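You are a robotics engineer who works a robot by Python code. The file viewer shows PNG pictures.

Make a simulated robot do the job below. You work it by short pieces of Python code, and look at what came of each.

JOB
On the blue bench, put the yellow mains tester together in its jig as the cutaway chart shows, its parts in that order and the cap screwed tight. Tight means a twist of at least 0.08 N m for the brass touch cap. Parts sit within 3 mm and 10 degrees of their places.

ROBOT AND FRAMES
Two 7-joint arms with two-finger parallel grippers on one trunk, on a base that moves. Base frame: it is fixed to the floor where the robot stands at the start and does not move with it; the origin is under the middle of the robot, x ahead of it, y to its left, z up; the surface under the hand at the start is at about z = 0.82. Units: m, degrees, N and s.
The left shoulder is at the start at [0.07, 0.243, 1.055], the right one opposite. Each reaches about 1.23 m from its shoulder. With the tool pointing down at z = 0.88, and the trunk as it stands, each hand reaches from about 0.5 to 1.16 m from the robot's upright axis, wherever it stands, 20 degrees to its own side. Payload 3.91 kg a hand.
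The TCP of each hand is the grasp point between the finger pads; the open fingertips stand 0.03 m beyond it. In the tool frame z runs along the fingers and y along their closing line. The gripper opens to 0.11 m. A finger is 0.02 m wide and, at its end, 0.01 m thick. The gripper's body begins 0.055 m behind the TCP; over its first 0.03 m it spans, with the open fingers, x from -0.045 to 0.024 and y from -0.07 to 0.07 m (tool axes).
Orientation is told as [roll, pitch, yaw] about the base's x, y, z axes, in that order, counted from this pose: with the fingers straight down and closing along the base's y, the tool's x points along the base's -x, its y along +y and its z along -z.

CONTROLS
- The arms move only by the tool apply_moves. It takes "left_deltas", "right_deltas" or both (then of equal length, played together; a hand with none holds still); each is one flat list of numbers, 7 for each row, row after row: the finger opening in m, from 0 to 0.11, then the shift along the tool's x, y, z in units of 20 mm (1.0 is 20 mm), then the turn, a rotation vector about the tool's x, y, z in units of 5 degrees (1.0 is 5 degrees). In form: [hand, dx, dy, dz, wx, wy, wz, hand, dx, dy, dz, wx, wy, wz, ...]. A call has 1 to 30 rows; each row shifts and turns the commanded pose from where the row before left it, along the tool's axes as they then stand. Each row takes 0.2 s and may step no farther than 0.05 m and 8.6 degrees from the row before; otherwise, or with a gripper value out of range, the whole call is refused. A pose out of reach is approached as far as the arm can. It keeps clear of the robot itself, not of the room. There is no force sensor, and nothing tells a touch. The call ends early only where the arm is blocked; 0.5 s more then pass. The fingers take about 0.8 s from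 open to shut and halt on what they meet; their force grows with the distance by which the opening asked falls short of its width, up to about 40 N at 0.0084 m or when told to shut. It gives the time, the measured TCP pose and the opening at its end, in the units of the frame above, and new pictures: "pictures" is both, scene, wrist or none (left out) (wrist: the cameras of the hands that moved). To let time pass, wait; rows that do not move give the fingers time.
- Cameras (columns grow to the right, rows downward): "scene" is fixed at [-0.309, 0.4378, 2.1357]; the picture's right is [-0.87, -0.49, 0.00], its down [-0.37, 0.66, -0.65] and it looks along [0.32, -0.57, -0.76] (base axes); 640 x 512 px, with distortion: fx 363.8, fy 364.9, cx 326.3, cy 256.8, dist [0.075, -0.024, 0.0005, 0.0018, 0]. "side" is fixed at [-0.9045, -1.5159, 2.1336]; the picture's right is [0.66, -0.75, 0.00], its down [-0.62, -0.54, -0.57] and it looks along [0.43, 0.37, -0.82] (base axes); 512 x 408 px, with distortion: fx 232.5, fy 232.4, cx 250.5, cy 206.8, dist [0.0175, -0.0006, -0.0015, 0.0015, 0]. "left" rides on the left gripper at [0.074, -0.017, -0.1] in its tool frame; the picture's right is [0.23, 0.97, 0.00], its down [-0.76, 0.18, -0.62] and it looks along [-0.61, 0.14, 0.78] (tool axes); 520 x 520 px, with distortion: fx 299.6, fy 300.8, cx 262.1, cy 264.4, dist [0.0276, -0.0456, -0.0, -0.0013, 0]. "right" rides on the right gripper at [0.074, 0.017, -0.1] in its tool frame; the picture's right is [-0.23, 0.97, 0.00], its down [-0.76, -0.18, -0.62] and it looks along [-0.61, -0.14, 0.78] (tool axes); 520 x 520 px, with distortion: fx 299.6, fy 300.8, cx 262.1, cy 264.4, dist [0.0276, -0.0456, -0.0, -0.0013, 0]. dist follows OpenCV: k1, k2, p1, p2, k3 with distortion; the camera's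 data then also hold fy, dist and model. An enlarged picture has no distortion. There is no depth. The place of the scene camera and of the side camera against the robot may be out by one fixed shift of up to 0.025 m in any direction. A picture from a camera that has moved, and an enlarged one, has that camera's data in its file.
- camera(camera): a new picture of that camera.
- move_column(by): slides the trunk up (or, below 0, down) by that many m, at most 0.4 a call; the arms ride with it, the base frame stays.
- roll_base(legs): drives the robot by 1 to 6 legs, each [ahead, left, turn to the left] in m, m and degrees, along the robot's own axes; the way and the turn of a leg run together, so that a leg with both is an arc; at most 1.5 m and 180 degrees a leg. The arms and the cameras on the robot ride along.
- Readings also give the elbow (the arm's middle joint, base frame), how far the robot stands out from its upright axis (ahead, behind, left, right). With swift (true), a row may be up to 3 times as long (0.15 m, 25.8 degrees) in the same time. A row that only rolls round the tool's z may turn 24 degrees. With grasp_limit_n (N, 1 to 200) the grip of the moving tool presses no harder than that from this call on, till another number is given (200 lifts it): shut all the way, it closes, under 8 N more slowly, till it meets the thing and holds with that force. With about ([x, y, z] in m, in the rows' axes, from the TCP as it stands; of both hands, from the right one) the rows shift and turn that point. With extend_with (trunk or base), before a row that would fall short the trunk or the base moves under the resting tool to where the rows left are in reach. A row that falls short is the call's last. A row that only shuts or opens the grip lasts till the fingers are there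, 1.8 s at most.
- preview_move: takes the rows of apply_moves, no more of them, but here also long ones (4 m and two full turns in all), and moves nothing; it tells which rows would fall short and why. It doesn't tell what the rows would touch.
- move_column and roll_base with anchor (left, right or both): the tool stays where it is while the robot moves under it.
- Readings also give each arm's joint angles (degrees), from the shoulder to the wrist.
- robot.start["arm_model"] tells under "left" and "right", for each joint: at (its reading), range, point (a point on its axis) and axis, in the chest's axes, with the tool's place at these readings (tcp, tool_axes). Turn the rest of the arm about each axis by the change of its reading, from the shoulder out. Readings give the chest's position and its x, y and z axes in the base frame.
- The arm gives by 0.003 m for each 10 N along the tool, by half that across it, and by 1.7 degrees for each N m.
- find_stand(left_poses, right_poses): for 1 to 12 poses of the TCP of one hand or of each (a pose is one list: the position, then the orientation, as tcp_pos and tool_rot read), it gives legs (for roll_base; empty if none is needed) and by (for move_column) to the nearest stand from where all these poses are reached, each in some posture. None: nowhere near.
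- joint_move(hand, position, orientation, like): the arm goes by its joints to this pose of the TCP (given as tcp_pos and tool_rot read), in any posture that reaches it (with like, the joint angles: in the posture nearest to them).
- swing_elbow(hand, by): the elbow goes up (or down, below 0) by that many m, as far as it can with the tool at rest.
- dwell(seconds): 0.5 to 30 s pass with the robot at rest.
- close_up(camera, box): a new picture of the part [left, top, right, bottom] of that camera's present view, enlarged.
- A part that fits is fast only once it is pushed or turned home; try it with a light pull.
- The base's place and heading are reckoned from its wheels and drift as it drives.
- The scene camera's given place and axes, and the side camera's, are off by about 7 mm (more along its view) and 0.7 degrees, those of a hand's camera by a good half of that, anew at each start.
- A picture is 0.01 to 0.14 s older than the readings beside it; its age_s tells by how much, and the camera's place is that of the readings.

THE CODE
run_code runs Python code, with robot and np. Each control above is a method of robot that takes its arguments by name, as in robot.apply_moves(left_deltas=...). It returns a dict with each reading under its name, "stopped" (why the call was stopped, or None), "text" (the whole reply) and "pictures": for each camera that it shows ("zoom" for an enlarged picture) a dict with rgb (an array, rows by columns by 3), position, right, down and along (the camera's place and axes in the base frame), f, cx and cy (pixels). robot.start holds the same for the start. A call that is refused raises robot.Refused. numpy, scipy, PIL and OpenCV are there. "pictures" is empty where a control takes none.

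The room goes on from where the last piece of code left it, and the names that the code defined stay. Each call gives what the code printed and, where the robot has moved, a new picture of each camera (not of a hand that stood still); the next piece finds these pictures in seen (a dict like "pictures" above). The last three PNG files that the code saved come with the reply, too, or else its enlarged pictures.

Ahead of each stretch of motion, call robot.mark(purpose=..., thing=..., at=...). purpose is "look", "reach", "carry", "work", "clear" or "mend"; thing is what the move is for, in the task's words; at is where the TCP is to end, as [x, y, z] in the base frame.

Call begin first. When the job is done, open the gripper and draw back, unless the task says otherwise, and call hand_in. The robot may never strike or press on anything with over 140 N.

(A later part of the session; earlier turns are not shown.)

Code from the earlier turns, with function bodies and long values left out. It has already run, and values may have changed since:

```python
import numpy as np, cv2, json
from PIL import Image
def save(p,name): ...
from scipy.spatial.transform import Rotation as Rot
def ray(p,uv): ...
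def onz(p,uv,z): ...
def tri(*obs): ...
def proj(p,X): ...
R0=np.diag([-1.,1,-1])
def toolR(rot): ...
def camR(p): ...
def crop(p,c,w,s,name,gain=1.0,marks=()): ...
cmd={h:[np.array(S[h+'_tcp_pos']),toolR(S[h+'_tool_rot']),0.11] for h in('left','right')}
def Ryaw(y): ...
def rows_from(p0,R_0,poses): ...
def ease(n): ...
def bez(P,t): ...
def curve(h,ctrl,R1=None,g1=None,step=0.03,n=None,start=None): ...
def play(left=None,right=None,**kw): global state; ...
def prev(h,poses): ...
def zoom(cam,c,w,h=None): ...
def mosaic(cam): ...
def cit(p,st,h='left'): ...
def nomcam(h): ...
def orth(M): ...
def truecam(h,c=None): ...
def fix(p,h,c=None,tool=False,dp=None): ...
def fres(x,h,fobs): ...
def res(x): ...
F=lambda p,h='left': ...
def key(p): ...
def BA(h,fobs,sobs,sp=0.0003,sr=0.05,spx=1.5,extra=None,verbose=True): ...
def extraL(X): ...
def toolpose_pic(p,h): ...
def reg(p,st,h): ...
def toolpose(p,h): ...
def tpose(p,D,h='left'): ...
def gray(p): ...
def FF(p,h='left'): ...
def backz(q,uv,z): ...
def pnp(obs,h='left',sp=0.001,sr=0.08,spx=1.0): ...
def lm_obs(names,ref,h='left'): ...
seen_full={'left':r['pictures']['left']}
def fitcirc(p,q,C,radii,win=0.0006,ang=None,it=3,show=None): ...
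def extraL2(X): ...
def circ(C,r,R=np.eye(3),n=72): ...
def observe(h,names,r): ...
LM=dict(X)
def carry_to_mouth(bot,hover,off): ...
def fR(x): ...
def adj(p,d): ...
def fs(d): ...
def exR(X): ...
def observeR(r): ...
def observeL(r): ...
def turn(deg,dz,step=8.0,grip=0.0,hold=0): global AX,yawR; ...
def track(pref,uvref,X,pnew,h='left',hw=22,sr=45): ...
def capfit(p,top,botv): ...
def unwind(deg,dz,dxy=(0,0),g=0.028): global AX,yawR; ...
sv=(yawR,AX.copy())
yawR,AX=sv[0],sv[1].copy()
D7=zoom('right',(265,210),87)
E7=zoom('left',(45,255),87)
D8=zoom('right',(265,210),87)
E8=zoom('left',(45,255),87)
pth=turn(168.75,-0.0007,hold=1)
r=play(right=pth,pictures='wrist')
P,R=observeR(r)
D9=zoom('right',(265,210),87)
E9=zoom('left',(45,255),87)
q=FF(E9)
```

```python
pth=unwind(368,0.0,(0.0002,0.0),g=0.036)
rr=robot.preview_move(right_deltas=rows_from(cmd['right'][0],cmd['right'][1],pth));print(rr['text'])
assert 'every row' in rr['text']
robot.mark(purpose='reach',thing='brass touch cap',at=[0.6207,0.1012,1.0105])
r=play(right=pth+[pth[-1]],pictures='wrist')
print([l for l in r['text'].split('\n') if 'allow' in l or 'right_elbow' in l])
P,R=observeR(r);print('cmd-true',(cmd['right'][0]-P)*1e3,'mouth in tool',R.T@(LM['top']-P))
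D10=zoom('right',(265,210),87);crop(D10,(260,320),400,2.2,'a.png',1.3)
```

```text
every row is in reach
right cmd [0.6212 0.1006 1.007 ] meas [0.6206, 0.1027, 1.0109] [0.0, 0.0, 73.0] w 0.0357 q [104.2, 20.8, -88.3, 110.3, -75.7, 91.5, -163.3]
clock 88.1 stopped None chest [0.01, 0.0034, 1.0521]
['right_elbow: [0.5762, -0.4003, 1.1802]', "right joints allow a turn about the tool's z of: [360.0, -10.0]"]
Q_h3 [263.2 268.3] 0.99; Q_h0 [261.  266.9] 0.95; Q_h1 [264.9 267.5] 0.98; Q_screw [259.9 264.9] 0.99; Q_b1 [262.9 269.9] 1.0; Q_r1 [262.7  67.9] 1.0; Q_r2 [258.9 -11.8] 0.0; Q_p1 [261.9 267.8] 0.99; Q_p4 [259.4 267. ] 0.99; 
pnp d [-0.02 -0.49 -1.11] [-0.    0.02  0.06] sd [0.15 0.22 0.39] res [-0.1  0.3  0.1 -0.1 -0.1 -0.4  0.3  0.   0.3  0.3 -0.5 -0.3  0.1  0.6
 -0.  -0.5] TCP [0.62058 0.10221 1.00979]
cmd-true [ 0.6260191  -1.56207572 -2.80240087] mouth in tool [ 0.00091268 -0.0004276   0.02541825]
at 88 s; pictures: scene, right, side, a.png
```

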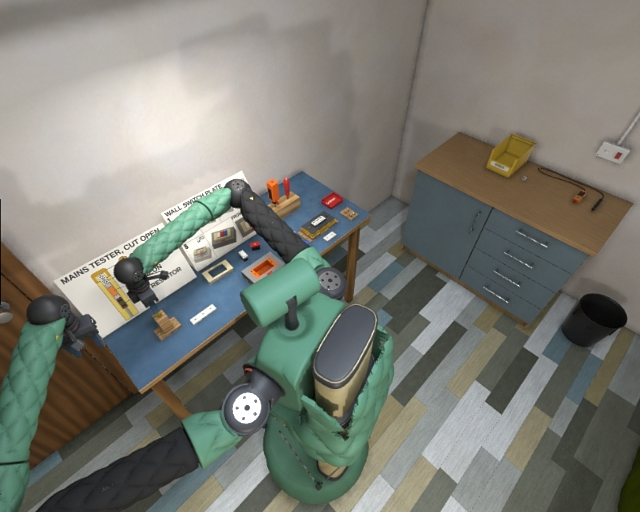

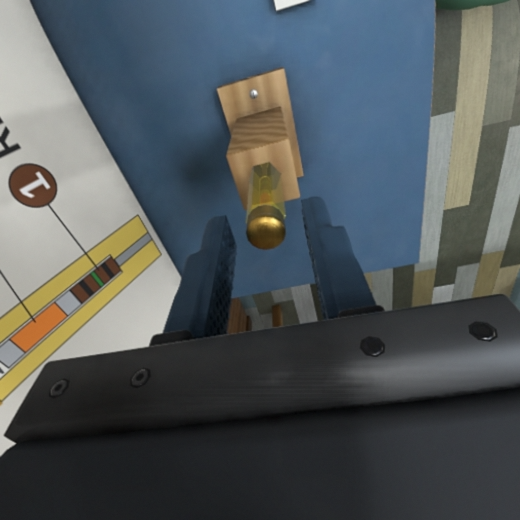

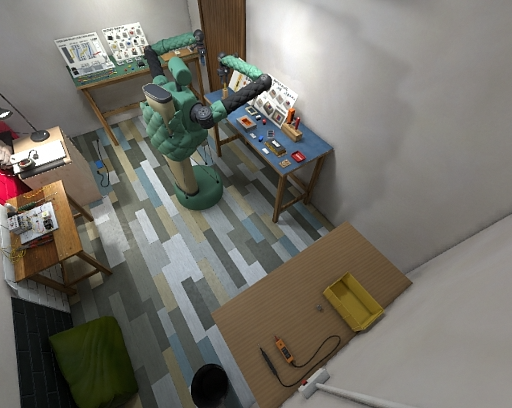

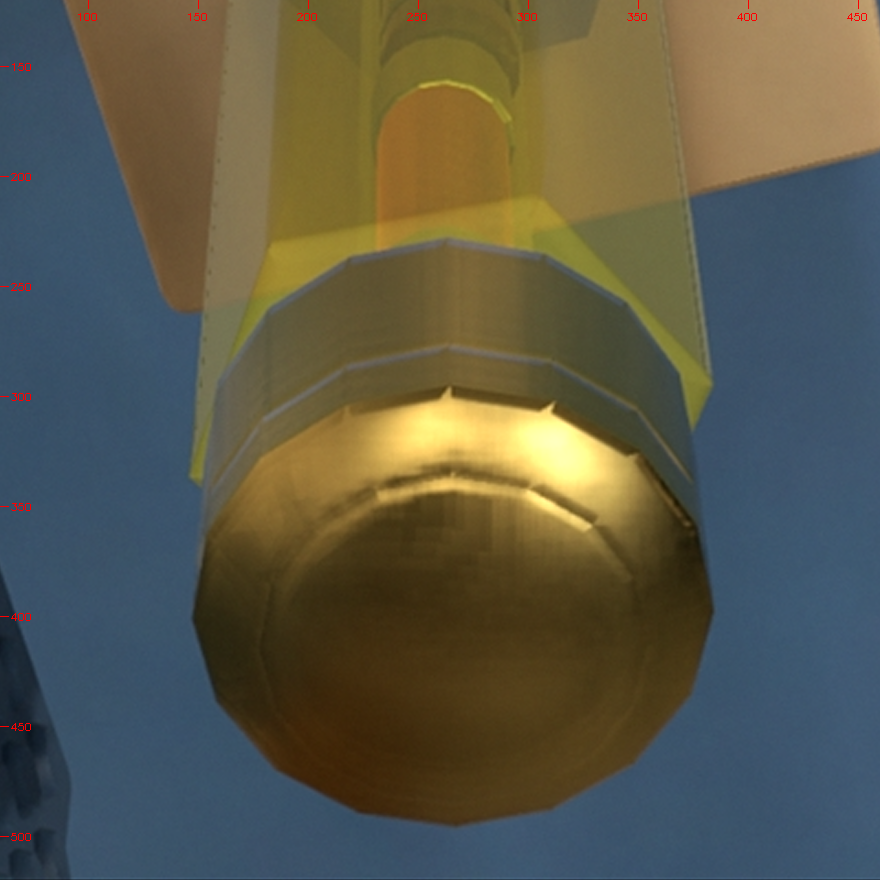

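```python
robot.mark(purpose='work',thing='brass touch cap',at=[0.6207,0.1012,1.0092])
d=R@np.array([0.0008,-0.0004,0]);d[2]=0.0004;AX=AX+d
pth=[(AX.copy(),Ryaw(yawR),0.026),(AX.copy(),Ryaw(yawR),0.0)]+turn(191.25,-0.0010)
r=play(right=pth,pictures='wrist',grasp_limit_n=25)
reg(r['pictures']['right'],r,'right');seen_full['right']=r['pictures']['right']
D11=zoom('right',(265,210),87);crop(D11,(260,320),400,2.2,'a.png',1.3)
observeL(r)
E11=zoom('left',(45,255),87);q=FF(E11);crop(E11,(290,240),260,3.4,'b.png',1.5,marks=np.vstack([proj(q,circ([LM['top'][0],LM['top'][1],0.9775],0.0095,n=48))]))
```

```text
right cmd [0.6214 0.0998 1.0064] meas [0.6202, 0.1016, 1.0089] [0.2, -0.3, -118.1] w 0.0184 q [121.5, 18.5, -107.3, 110.3, -63.9, 75.0, 21.8]
clock 94.5 stopped None chest [0.0093, 0.0037, 1.0539]
E_h0 [272.7 257.8] 0.97; E_h1 [278.4 263.1] 0.99; E_h2 [269.  257.5] 0.98; E_b2 [273.8 266.9] 1.0; E_b3 [268.5 263.2] 0.99; E_p3 [270.  259.5] 0.98; 
pnp d [-0.57 -0.84  0.83] [-0.05  0.02 -0.01] sd [0.49 0.54 0.54] res [ 1.   0.4 -2.1 -0.5  0.4  0.2  0.1  0.   0.1 -0.1  0.5 -0.1] TCP [0.58273 0.33326 1.12033]
at 95 s; pictures: scene, right, side, a.png, b.png
```

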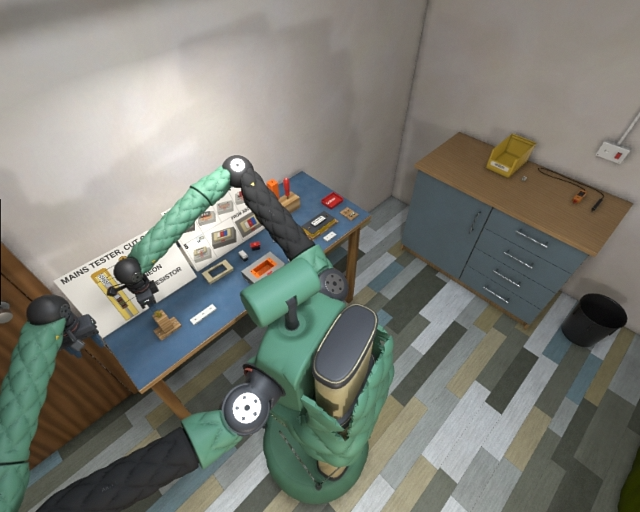

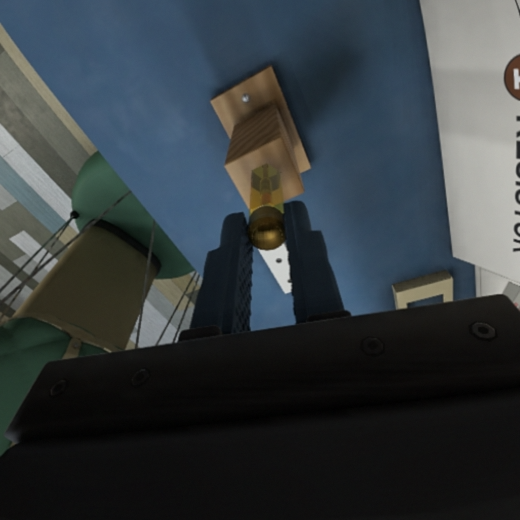

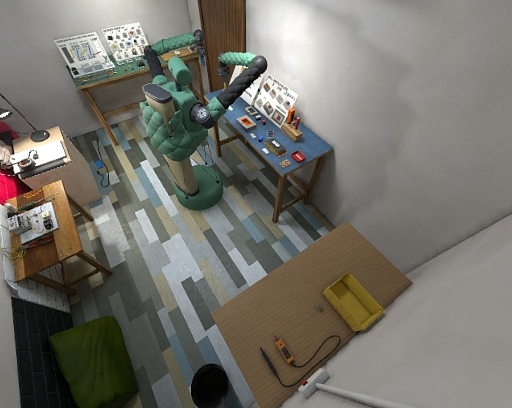

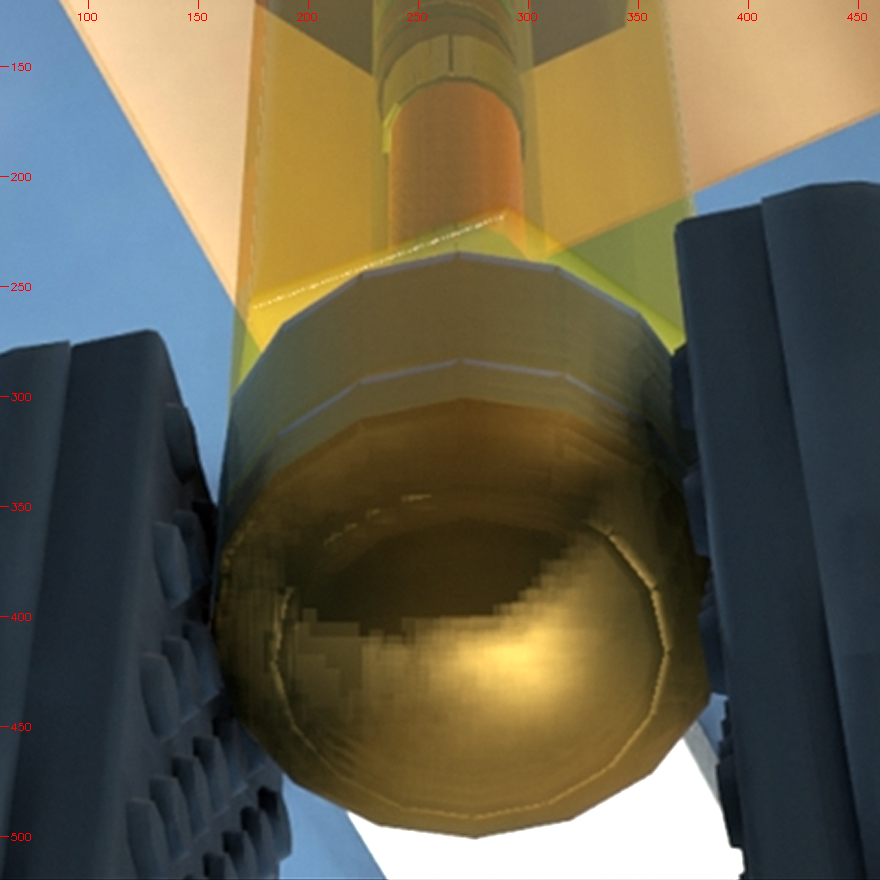

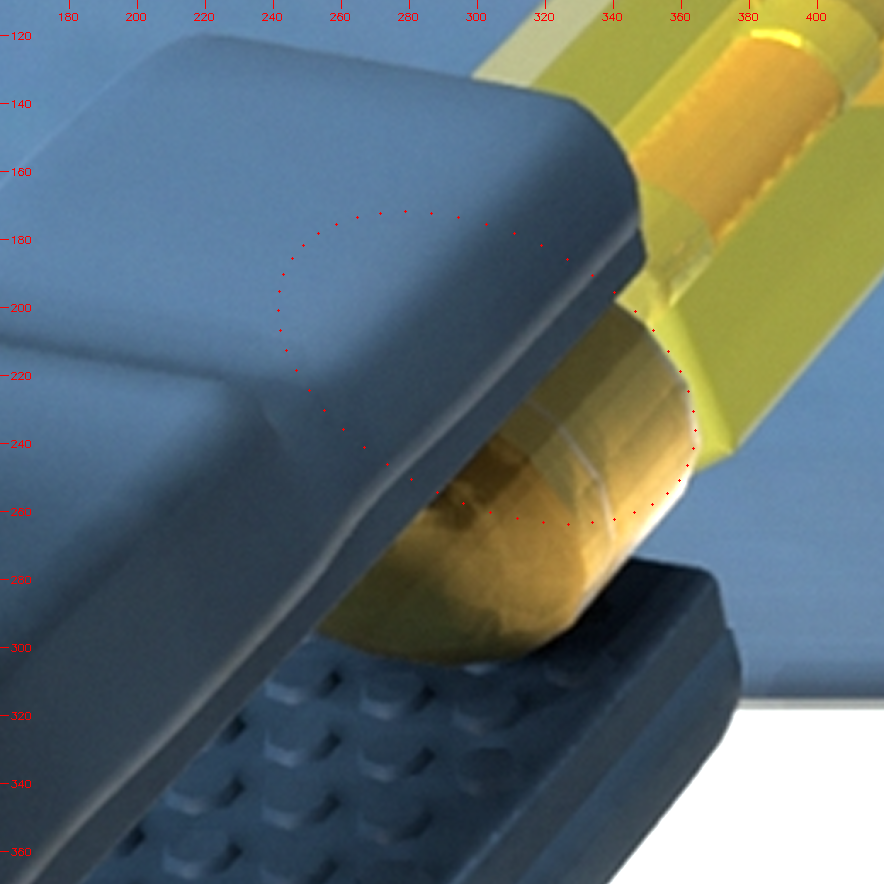

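```python
pth=turn(180,-0.0007,hold=1)
rr=robot.preview_move(right_deltas=rows_from(cmd['right'][0],cmd['right'][1],pth));print(rr['text'])
assert 'every row' in rr['text']
r=play(right=pth,pictures='wrist')
print([l for l in r['text'].split('\n') if 'allow' in l])
P,R=observeR(r);print('cmd-true',(cmd['right'][0]-P)*1e3,'mouth in tool',R.T@(LM['top']-P),Rot.from_matrix(R@R0.T).as_euler('xyz',degrees=True),yawR%360)
D12=zoom('right',(265,210),87);crop(D12,(260,320),400,2.2,'a.png',1.3)
observeL(r)
E12=zoom('left',(45,255),87);q=FF(E12);crop(E12,(290,240),260,3.4,'b.png',1.5,marks=np.vstack([proj(q,circ([LM['top'][0],LM['top'][1],0.9768],0.0095,n=48))]))
```

```text
every row is in reach
right cmd [0.6214 0.0998 1.0057] meas [0.6191, 0.1023, 1.0095] [-0.1, -0.3, 61.8] w 0.0184 q [149.8, 0.2, -139.1, 110.5, -26.5, 48.2, 173.2]
clock 99.8 stopped None chest [0.0086, 0.0035, 1.0541]
["right joints allow a turn about the tool's z of: [10.0, -360.0]"]
Q_h3 [279.  265.1] 0.88; Q_h0 [279.7 261.3] 0.95; Q_h1 [279.9 264.3] 0.96; Q_screw [275.7 265.1] 0.97; Q_b1 [277.8 264.5] 0.99; Q_r1 [279.4  71.9] 0.99; Q_r2 [261.2 -74.8] 0.0; Q_p1 [283.7 266.9] 0.9; Q_p4 [284.9 268.5] 0.96; 
pnp d [ 1.3  -1.96  0.34] [ 0.02 -0.04 -0.07] sd [0.17 0.21 0.38] res [ 5.1 -0.4  0.4  0.9 -0.5  0.7  0.2  0.1  0.1  0.4 -0.6 -0.2 -1.3  1.2
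 -3.4 -2.8] TCP [0.6204  0.10034 1.00984]
cmd-true [ 0.96348934 -0.57610335 -4.14792759] mouth in tool [-0.00077526  0.00017331  0.02546715] [-0.12798195 -0.29554466 61.70513846] 62.00000000000006
E_h0 [273.7 262.1] 0.96; E_h1 [272.1 261.2] 0.99; E_h2 [269.2 261.1] 0.98; E_b2 [274.2 264.9] 0.99; E_b3 [269.5 261.5] 0.98; E_p3 [265.8 248.9] 0.66; 
pnp d [-0.5  -0.75  0.62] [-0.05  0.02 -0.01] sd [0.49 0.56 0.57] res [ 0.3 -0.  -1.3 -0.4  0.7  0.5  0.   0.3  0.  -0.3] TCP [0.5832  0.33265 1.12012]
at 100 s; pictures: scene, right, side, a.png, b.png
```

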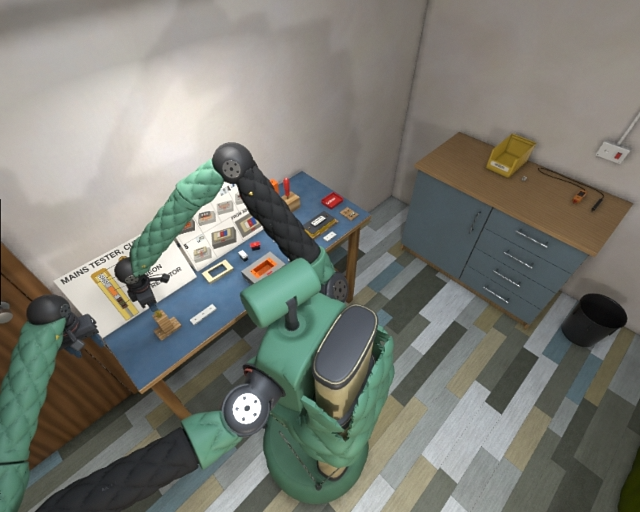

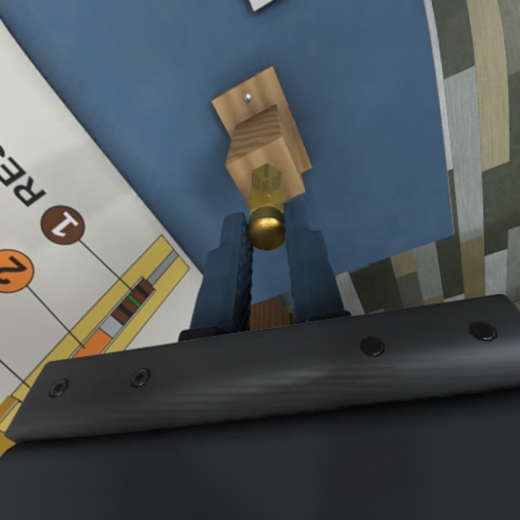

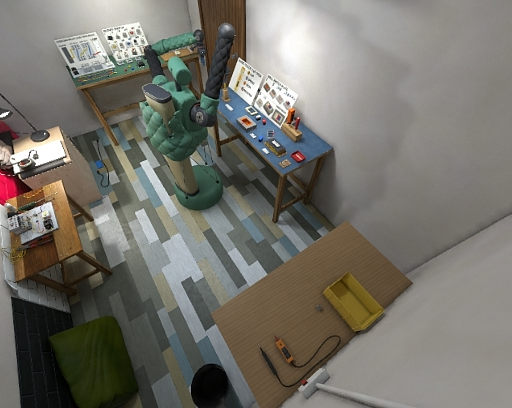

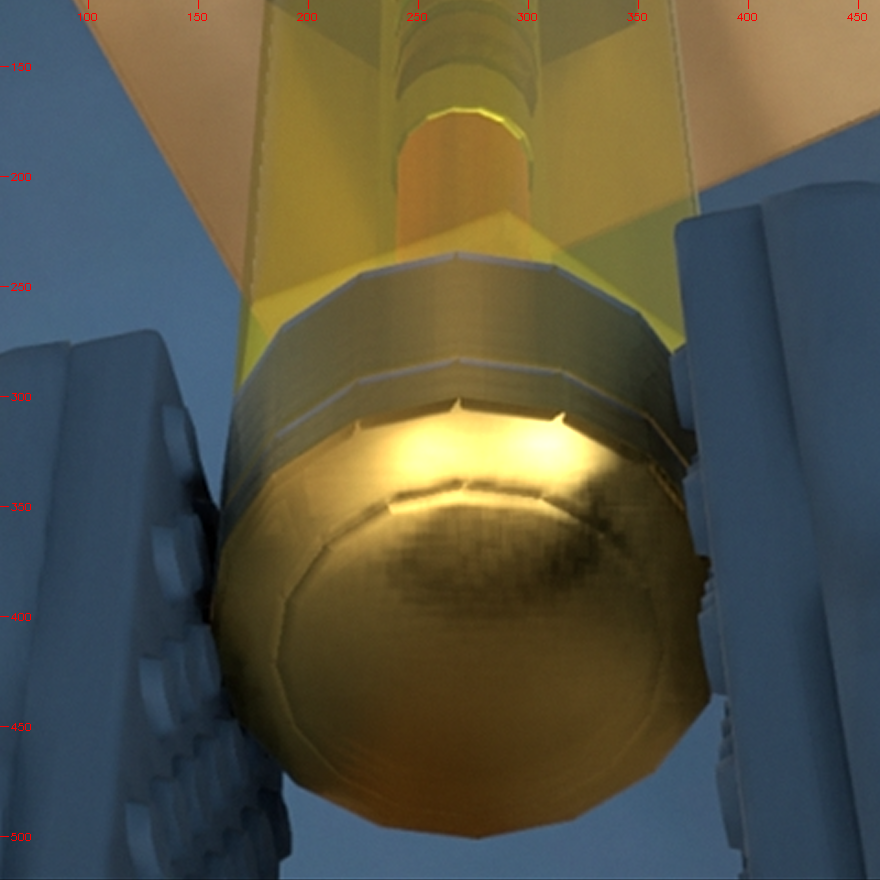

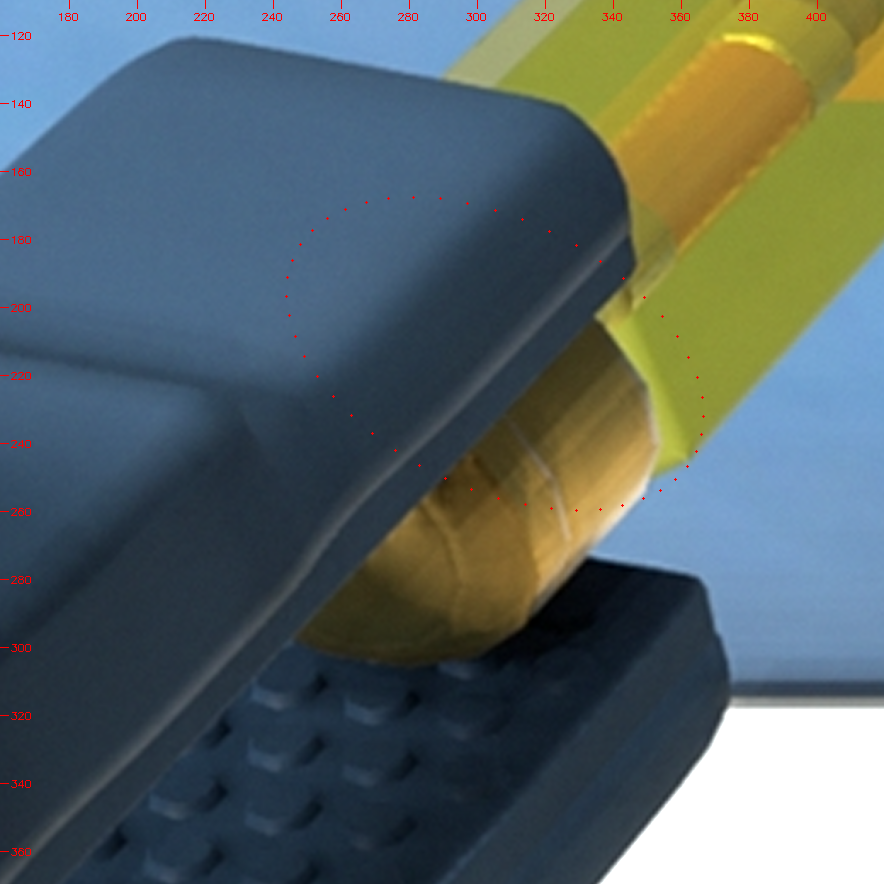

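```python
ims=[crop(p,c_,80,9,None,1.4) for p,c_ in((E9,(356,229)),(E11,(357,233)),(E12,(345,235)))]
Image.fromarray(np.hstack(ims)).save('a.png')
ims=[crop(p,(270,260),260,3,None,1.5) for p in(D11,D12)]
Image.fromarray(np.hstack(ims)).save('b.png')
zz=zoom('side',(226,92),85);crop(zz,(256,204),200,4,'c.png',1.3)
```

```text
at 100 s; pictures: b.png, c.png
```

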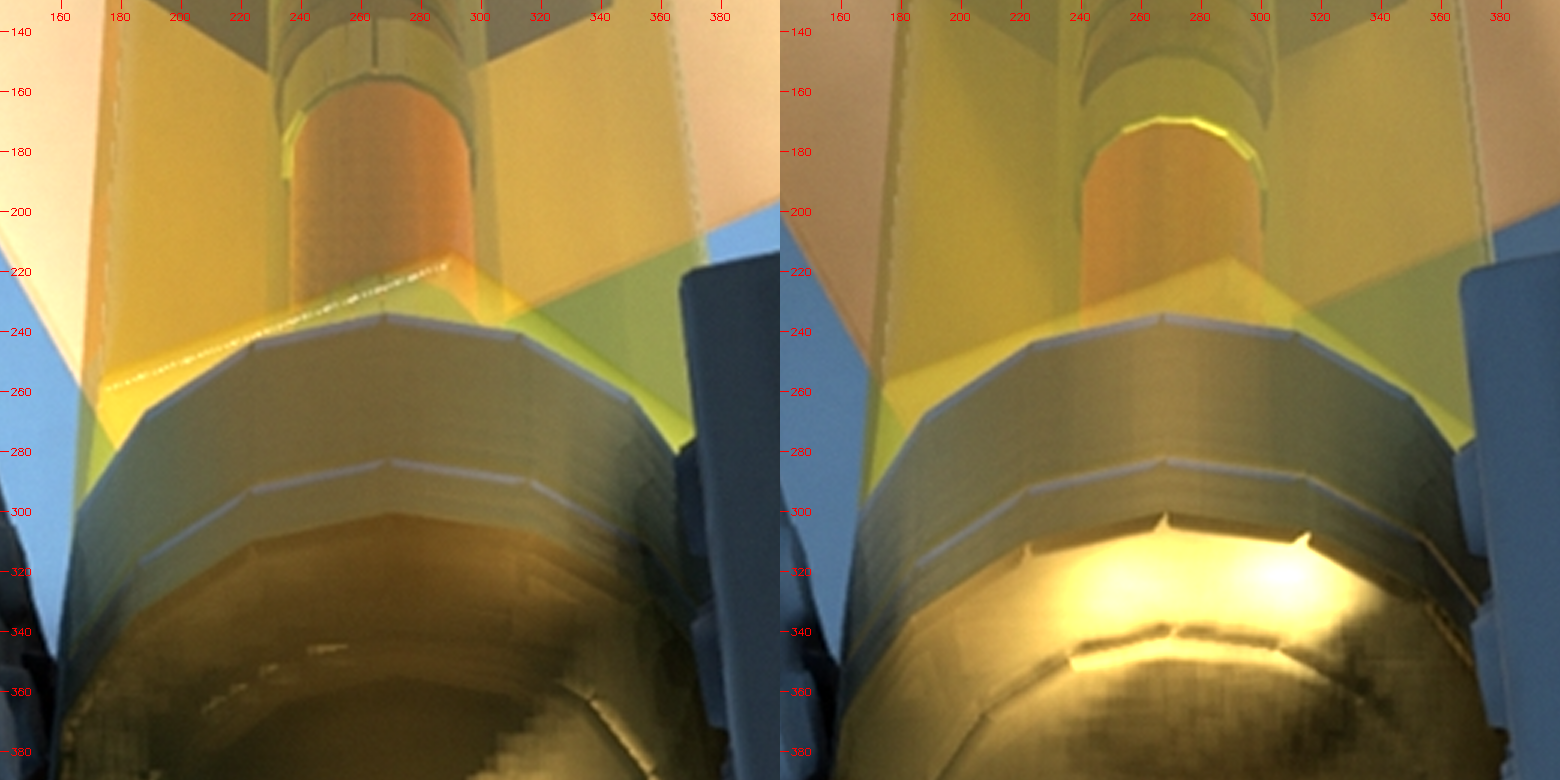

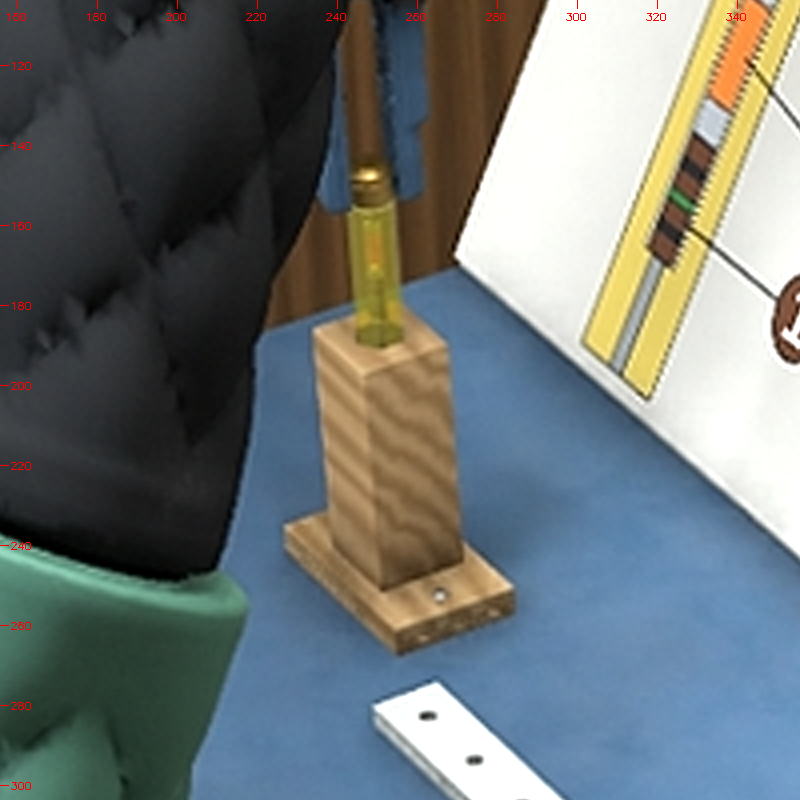

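View /workdir/runs/start0/a.png

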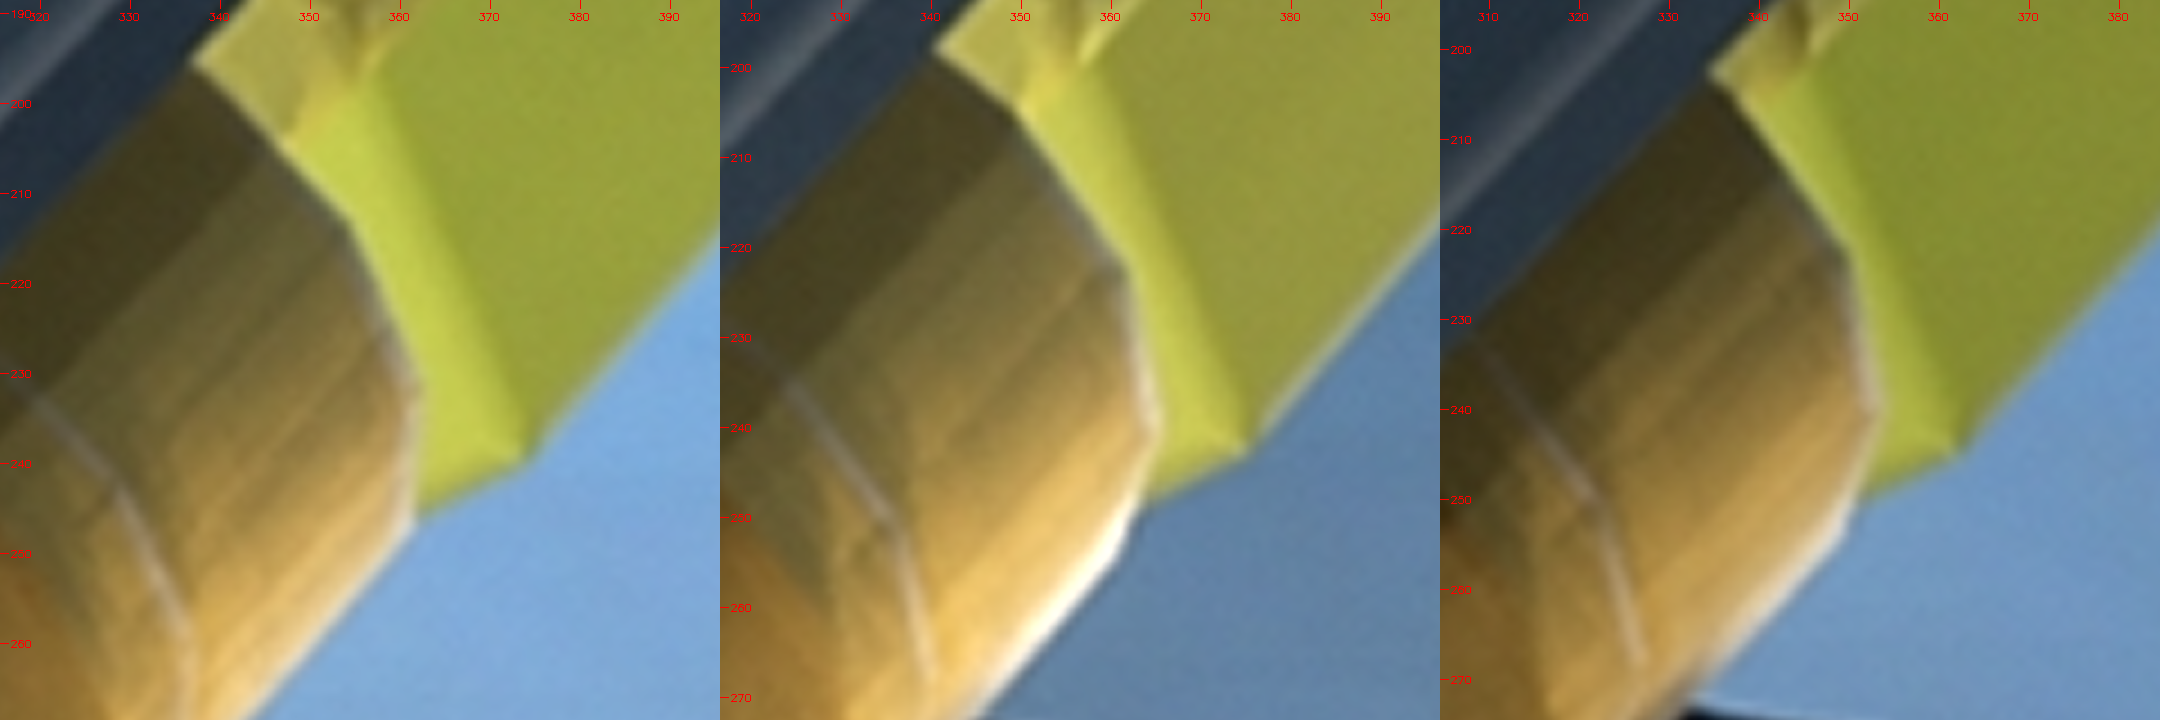

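```python
AX=AX+[0.0002,0.0008,-0.0010]
seat=[(AX.copy(),Ryaw(yawR),0.0)]*2
pth=seat+unwind(281.25,0.0007,(0.0,-0.0004),g=0.036)
rr=robot.preview_move(right_deltas=rows_from(cmd['right'][0],cmd['right'][1],pth));print(rr['text'])
assert 'every row' in rr['text']
robot.mark(purpose='reach',thing='brass touch cap',at=[0.6207,0.1012,1.009])
r=play(right=pth+[pth[-1]],pictures='wrist')
print([l for l in r['text'].split('\n') if 'allow' in l or 'right_elbow' in l])
reg(r['pictures']['right'],r,'right');seen_full['right']=r['pictures']['right']
o=lm_obs(['b3','b2','r1','r2','r4','r3','screw','h1','h2'],None,'right');P,R=pnp(o,'right',sp=0.002,sr=0.15)
print('cmd-true',(cmd['right'][0]-P)*1e3,'mouth in tool',R.T@(LM['top']-P))
D13=zoom('right',(265,210),87);crop(D13,(260,320),400,2.2,'a.png',1.3)
observeL(r)
E13=zoom('left',(45,255),87);q=FF(E13);crop(E13,(290,240),260,3.4,'b.png',1.5,marks=np.vstack([proj(q,circ([LM['top'][0],LM['top'][1],0.9768],0.0095,n=48))]))
```

```text
every row is in reach
right cmd [0.6216 0.1002 1.0054] meas [0.6195, 0.1026, 1.0098] [0.1, -0.1, -16.7] w 0.0358 q [112.1, 20.6, -97.0, 110.4, -70.8, 83.7, -75.8]
clock 104.0 stopped None chest [0.0093, 0.0035, 1.0548]
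['right_elbow: [0.5518, -0.4, 1.247]', "right joints allow a turn about the tool's z of: [290.0, -100.0]"]
b3 [265.5 246.9] 0.94; b2 [267.2 249.2] 0.99; r1 [267.3 246.2] 0.98; r2 [269.9 250.2] 0.98; r4 [269.2 253.7] 1.0; r3 [254.3 258.9] 0.98; screw [264.7 246.9] 0.94; h1 [266.8 241.1] 0.94; h2 [270.1 245.1] 0.92; 
pnp d [ 1.43 -1.5   0.23] [-0.02  0.14  0.04] sd [0.23 0.12 0.31] res [ 0.5  0.3  0.  -1.8 -0.  -0.3 -0.9  2.7  0.4  0.5 -0.1 -1.2 -0.5 -0.8
  0.5  0.5 -0.1 -0.2] TCP [0.62093 0.1011  1.01003]
cmd-true [ 0.62790028 -0.93514742 -4.64123531] mouth in tool [1.80462281e-04 1.56740700e-05 2.56568241e-02]
E_h0 [273.3 258.2] 0.98; E_h1 [271.2 263. ] 0.99; E_h2 [270.  258.5] 0.99; E_b2 [274.1 267. ] 1.0; E_b3 [268.9 263.7] 0.99; E_p3 [270.3 259.7] 0.99; 
pnp d [-0.48 -0.86  0.63] [-0.05  0.02  0.  ] sd [0.49 0.54 0.54] res [ 0.6  0.3 -0.7 -0.  -0.4 -0.4  0.1  0.1 -0.  -0.2  0.3  0.2] TCP [0.58262 0.33324 1.12023]
at 104 s; pictures: scene, right, side, a.png, b.png
```

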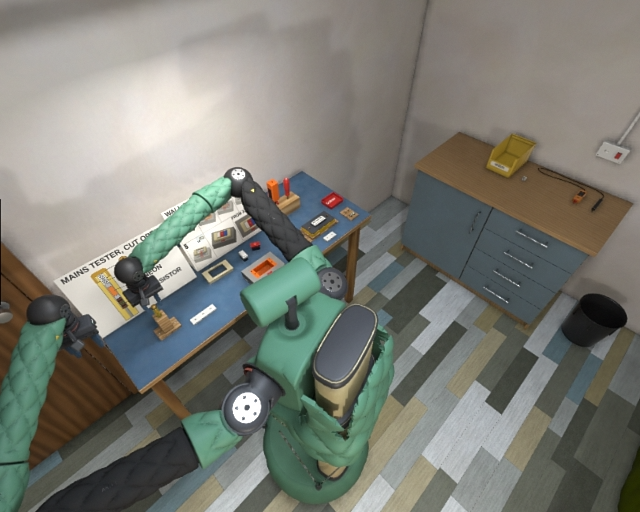

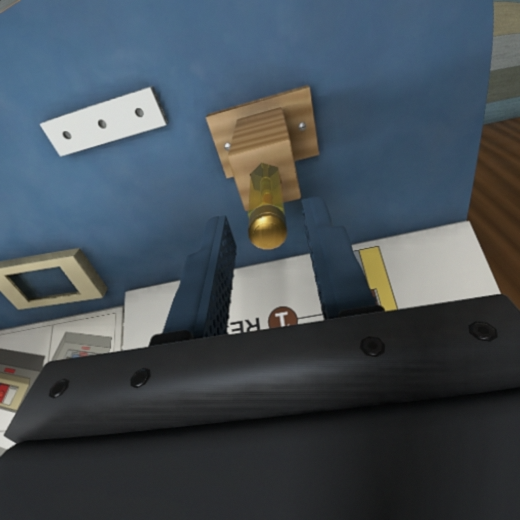

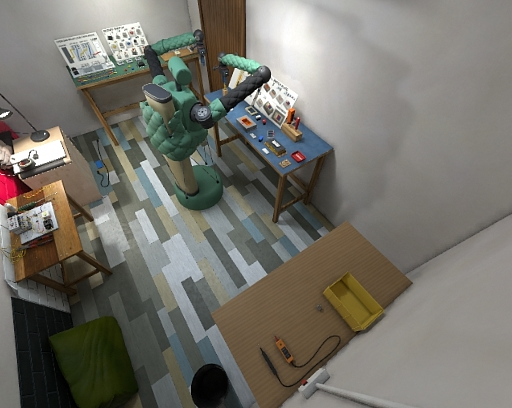

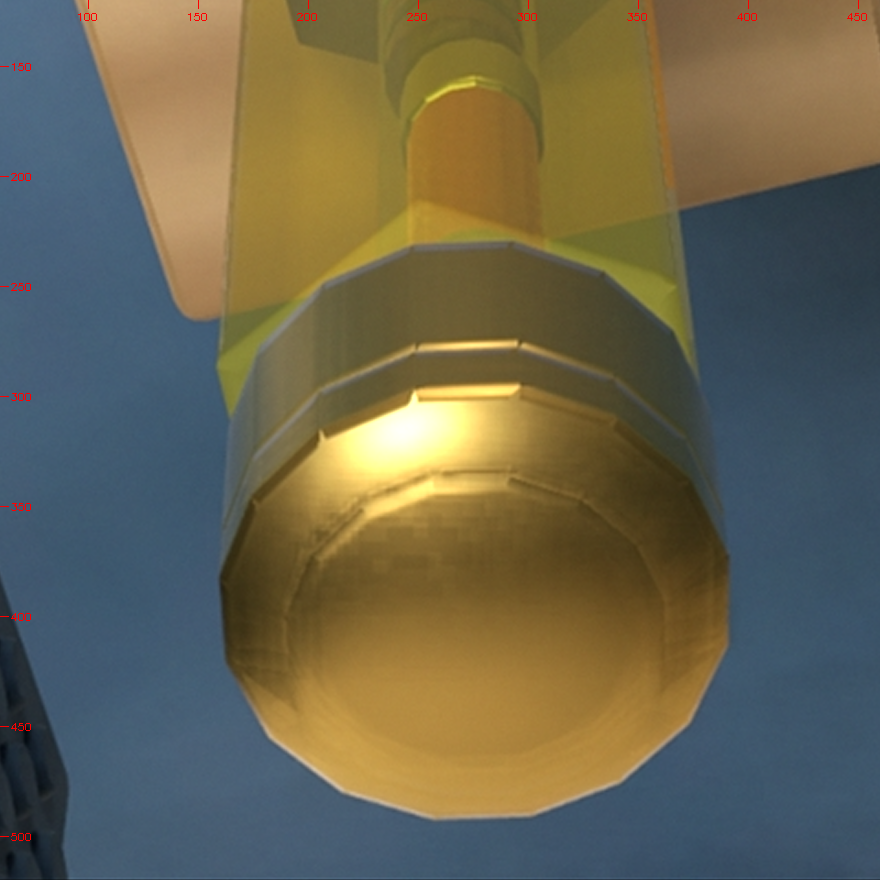

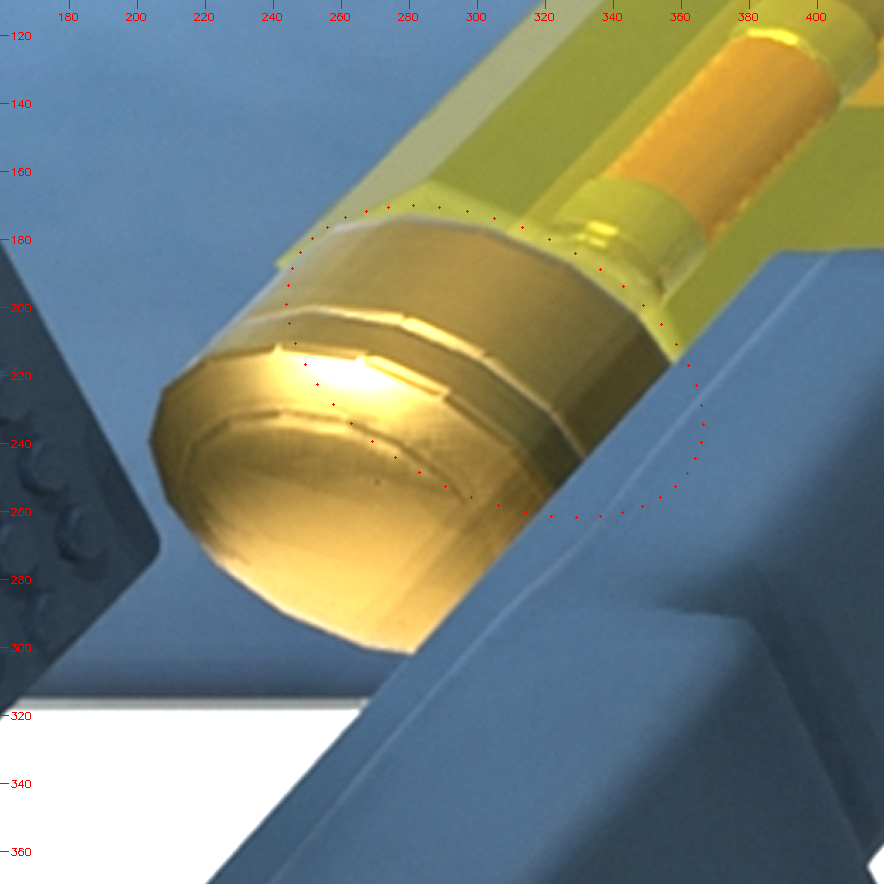

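```python
robot.mark(purpose='work',thing='brass touch cap',at=[0.6207,0.1012,1.009])
AX=AX+[-0.0001,0,-0.0005]
pth=[(AX.copy(),Ryaw(yawR),0.026),(AX.copy(),Ryaw(yawR),0.0)]+turn(56.25,-0.0004,step=7)
r=play(right=pth,pictures='wrist',grasp_limit_n=25)
reg(r['pictures']['right'],r,'right');seen_full['right']=r['pictures']['right'];print(yawR)
D14=zoom('right',(265,210),87);crop(D14,(260,320),400,2.2,'a.png',1.3)
observeL(r)
E14=zoom('left',(45,255),87);q=FF(E14);crop(E14,(290,240),260,3.4,'b.png',1.5,marks=np.vstack([proj(q,circ([LM['top'][0],LM['top'][1],0.9768],0.0095,n=48))]))
```

```text
right cmd [0.6215 0.1002 1.0045] meas [0.6211, 0.1013, 1.0094] [0.1, -0.5, -73.3] w 0.0184 q [117.5, 19.5, -102.9, 110.3, -67.2, 78.8, -21.1]
clock 107.3 stopped None chest [0.0091, 0.0032, 1.0544]
-72.99999999999989
E_h0 [274.1 263.1] 0.98; E_h1 [274.  262.8] 0.99; E_h2 [270.7 263.1] 0.98; E_b2 [275.  266.6] 0.99; E_b3 [269.5 262.7] 0.99; E_p3 [271.  259.1] 0.99; 
pnp d [-0.62 -0.76  0.86] [-0.05  0.01 -0.01] sd [0.49 0.54 0.54] res [ 1.   0.4 -2.2 -0.5  0.1  0.   0.   0.1  0.2  0.1  0.8  0. ] TCP [0.58268 0.33304 1.12046]
at 107 s; pictures: scene, right, side, a.png, b.png
```

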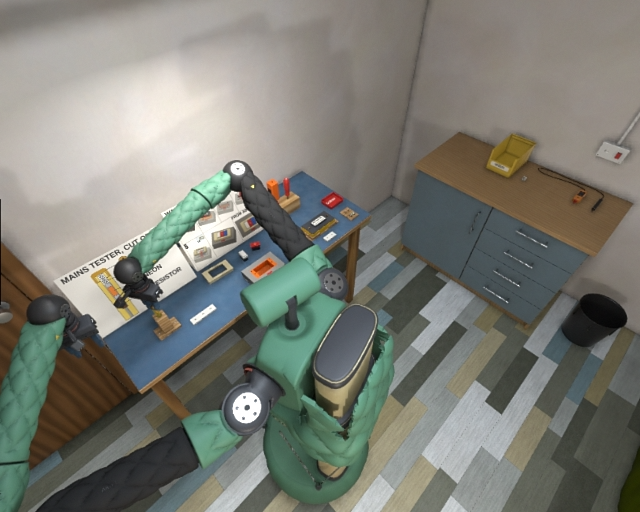

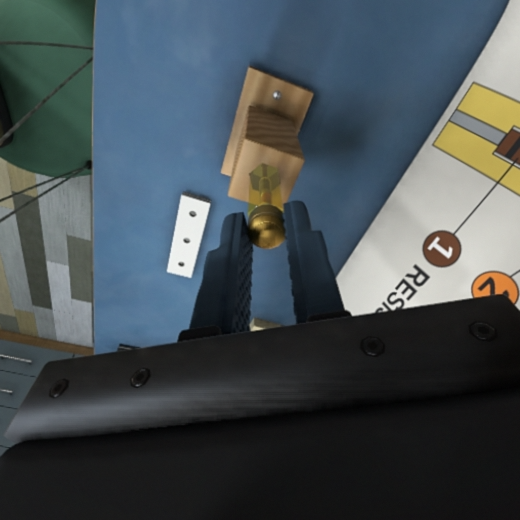

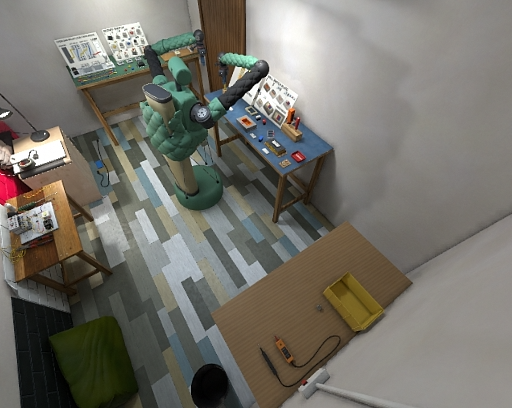

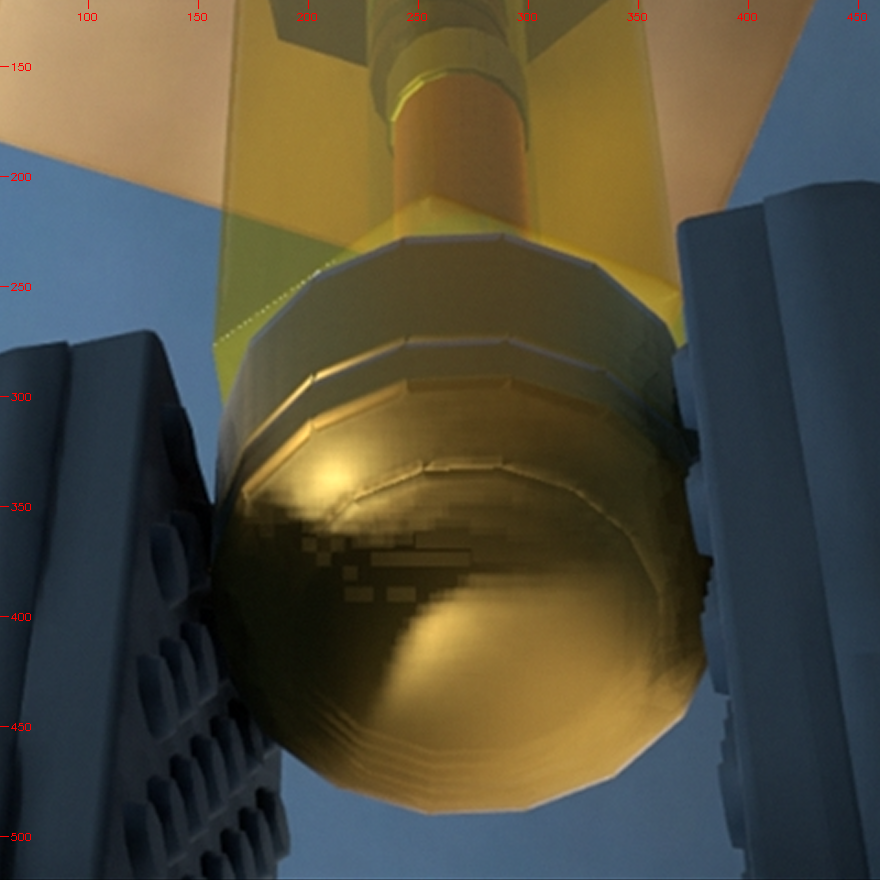

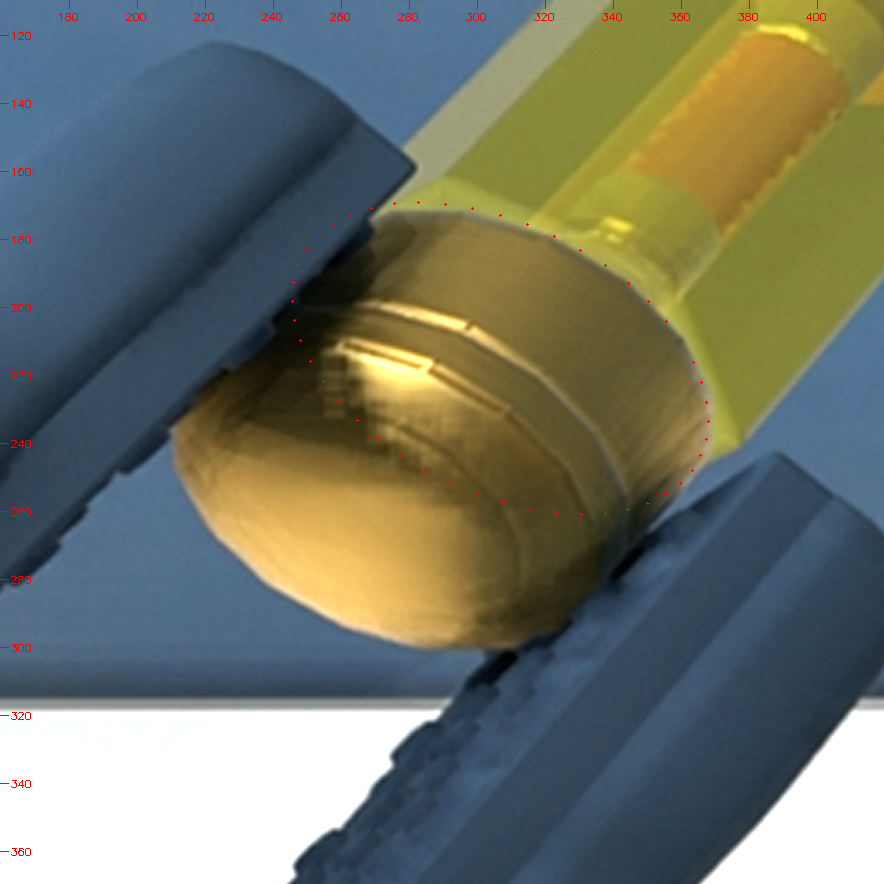

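```python
pth=turn(101.25,-0.0007)
r=play(right=pth,pictures='wrist')
reg(r['pictures']['right'],r,'right');seen_full['right']=r['pictures']['right'];print(yawR)
D15=zoom('right',(265,210),87);crop(D15,(260,320),400,2.2,'a.png',1.5)
observeL(r)
E15=zoom('left',(45,255),87);q=FF(E15);crop(E15,(290,240),260,3.4,'b.png',1.5,marks=np.vstack([proj(q,circ([LM['top'][0],LM['top'][1],0.9768],0.0095,n=48))]))
```

```text
right cmd [0.6215 0.1002 1.0038] meas [0.6207, 0.1016, 1.009] [0.3, 0.0, -174.3] w 0.0184 q [130.2, 15.1, -117.0, 110.2, -56.2, 66.4, 72.8]
clock 110.2 stopped None chest [0.0076, 0.0038, 1.0542]
-174.2499999999999
E_h0 [278.6 269.5] 0.87; E_h1 [275.9 264.8] 0.98; E_h2 [269.8 258.4] 0.94; E_b2 [274.1 266.8] 0.99; E_b3 [268.8 263.7] 0.99; E_p3 [270.3 259.6] 0.96; 
pnp d [-1.47 -0.87  0.78] [-0.03 -0.19 -0.09] sd [0.49 0.54 0.54] res [-2.4 -8.2 -3.2  1.   1.9  2.3  0.6  2.2  0.4  0.8  2.7  2.3] TCP [0.58163 0.33333 1.12038]
at 110 s; pictures: scene, right, side, a.png, b.png
```

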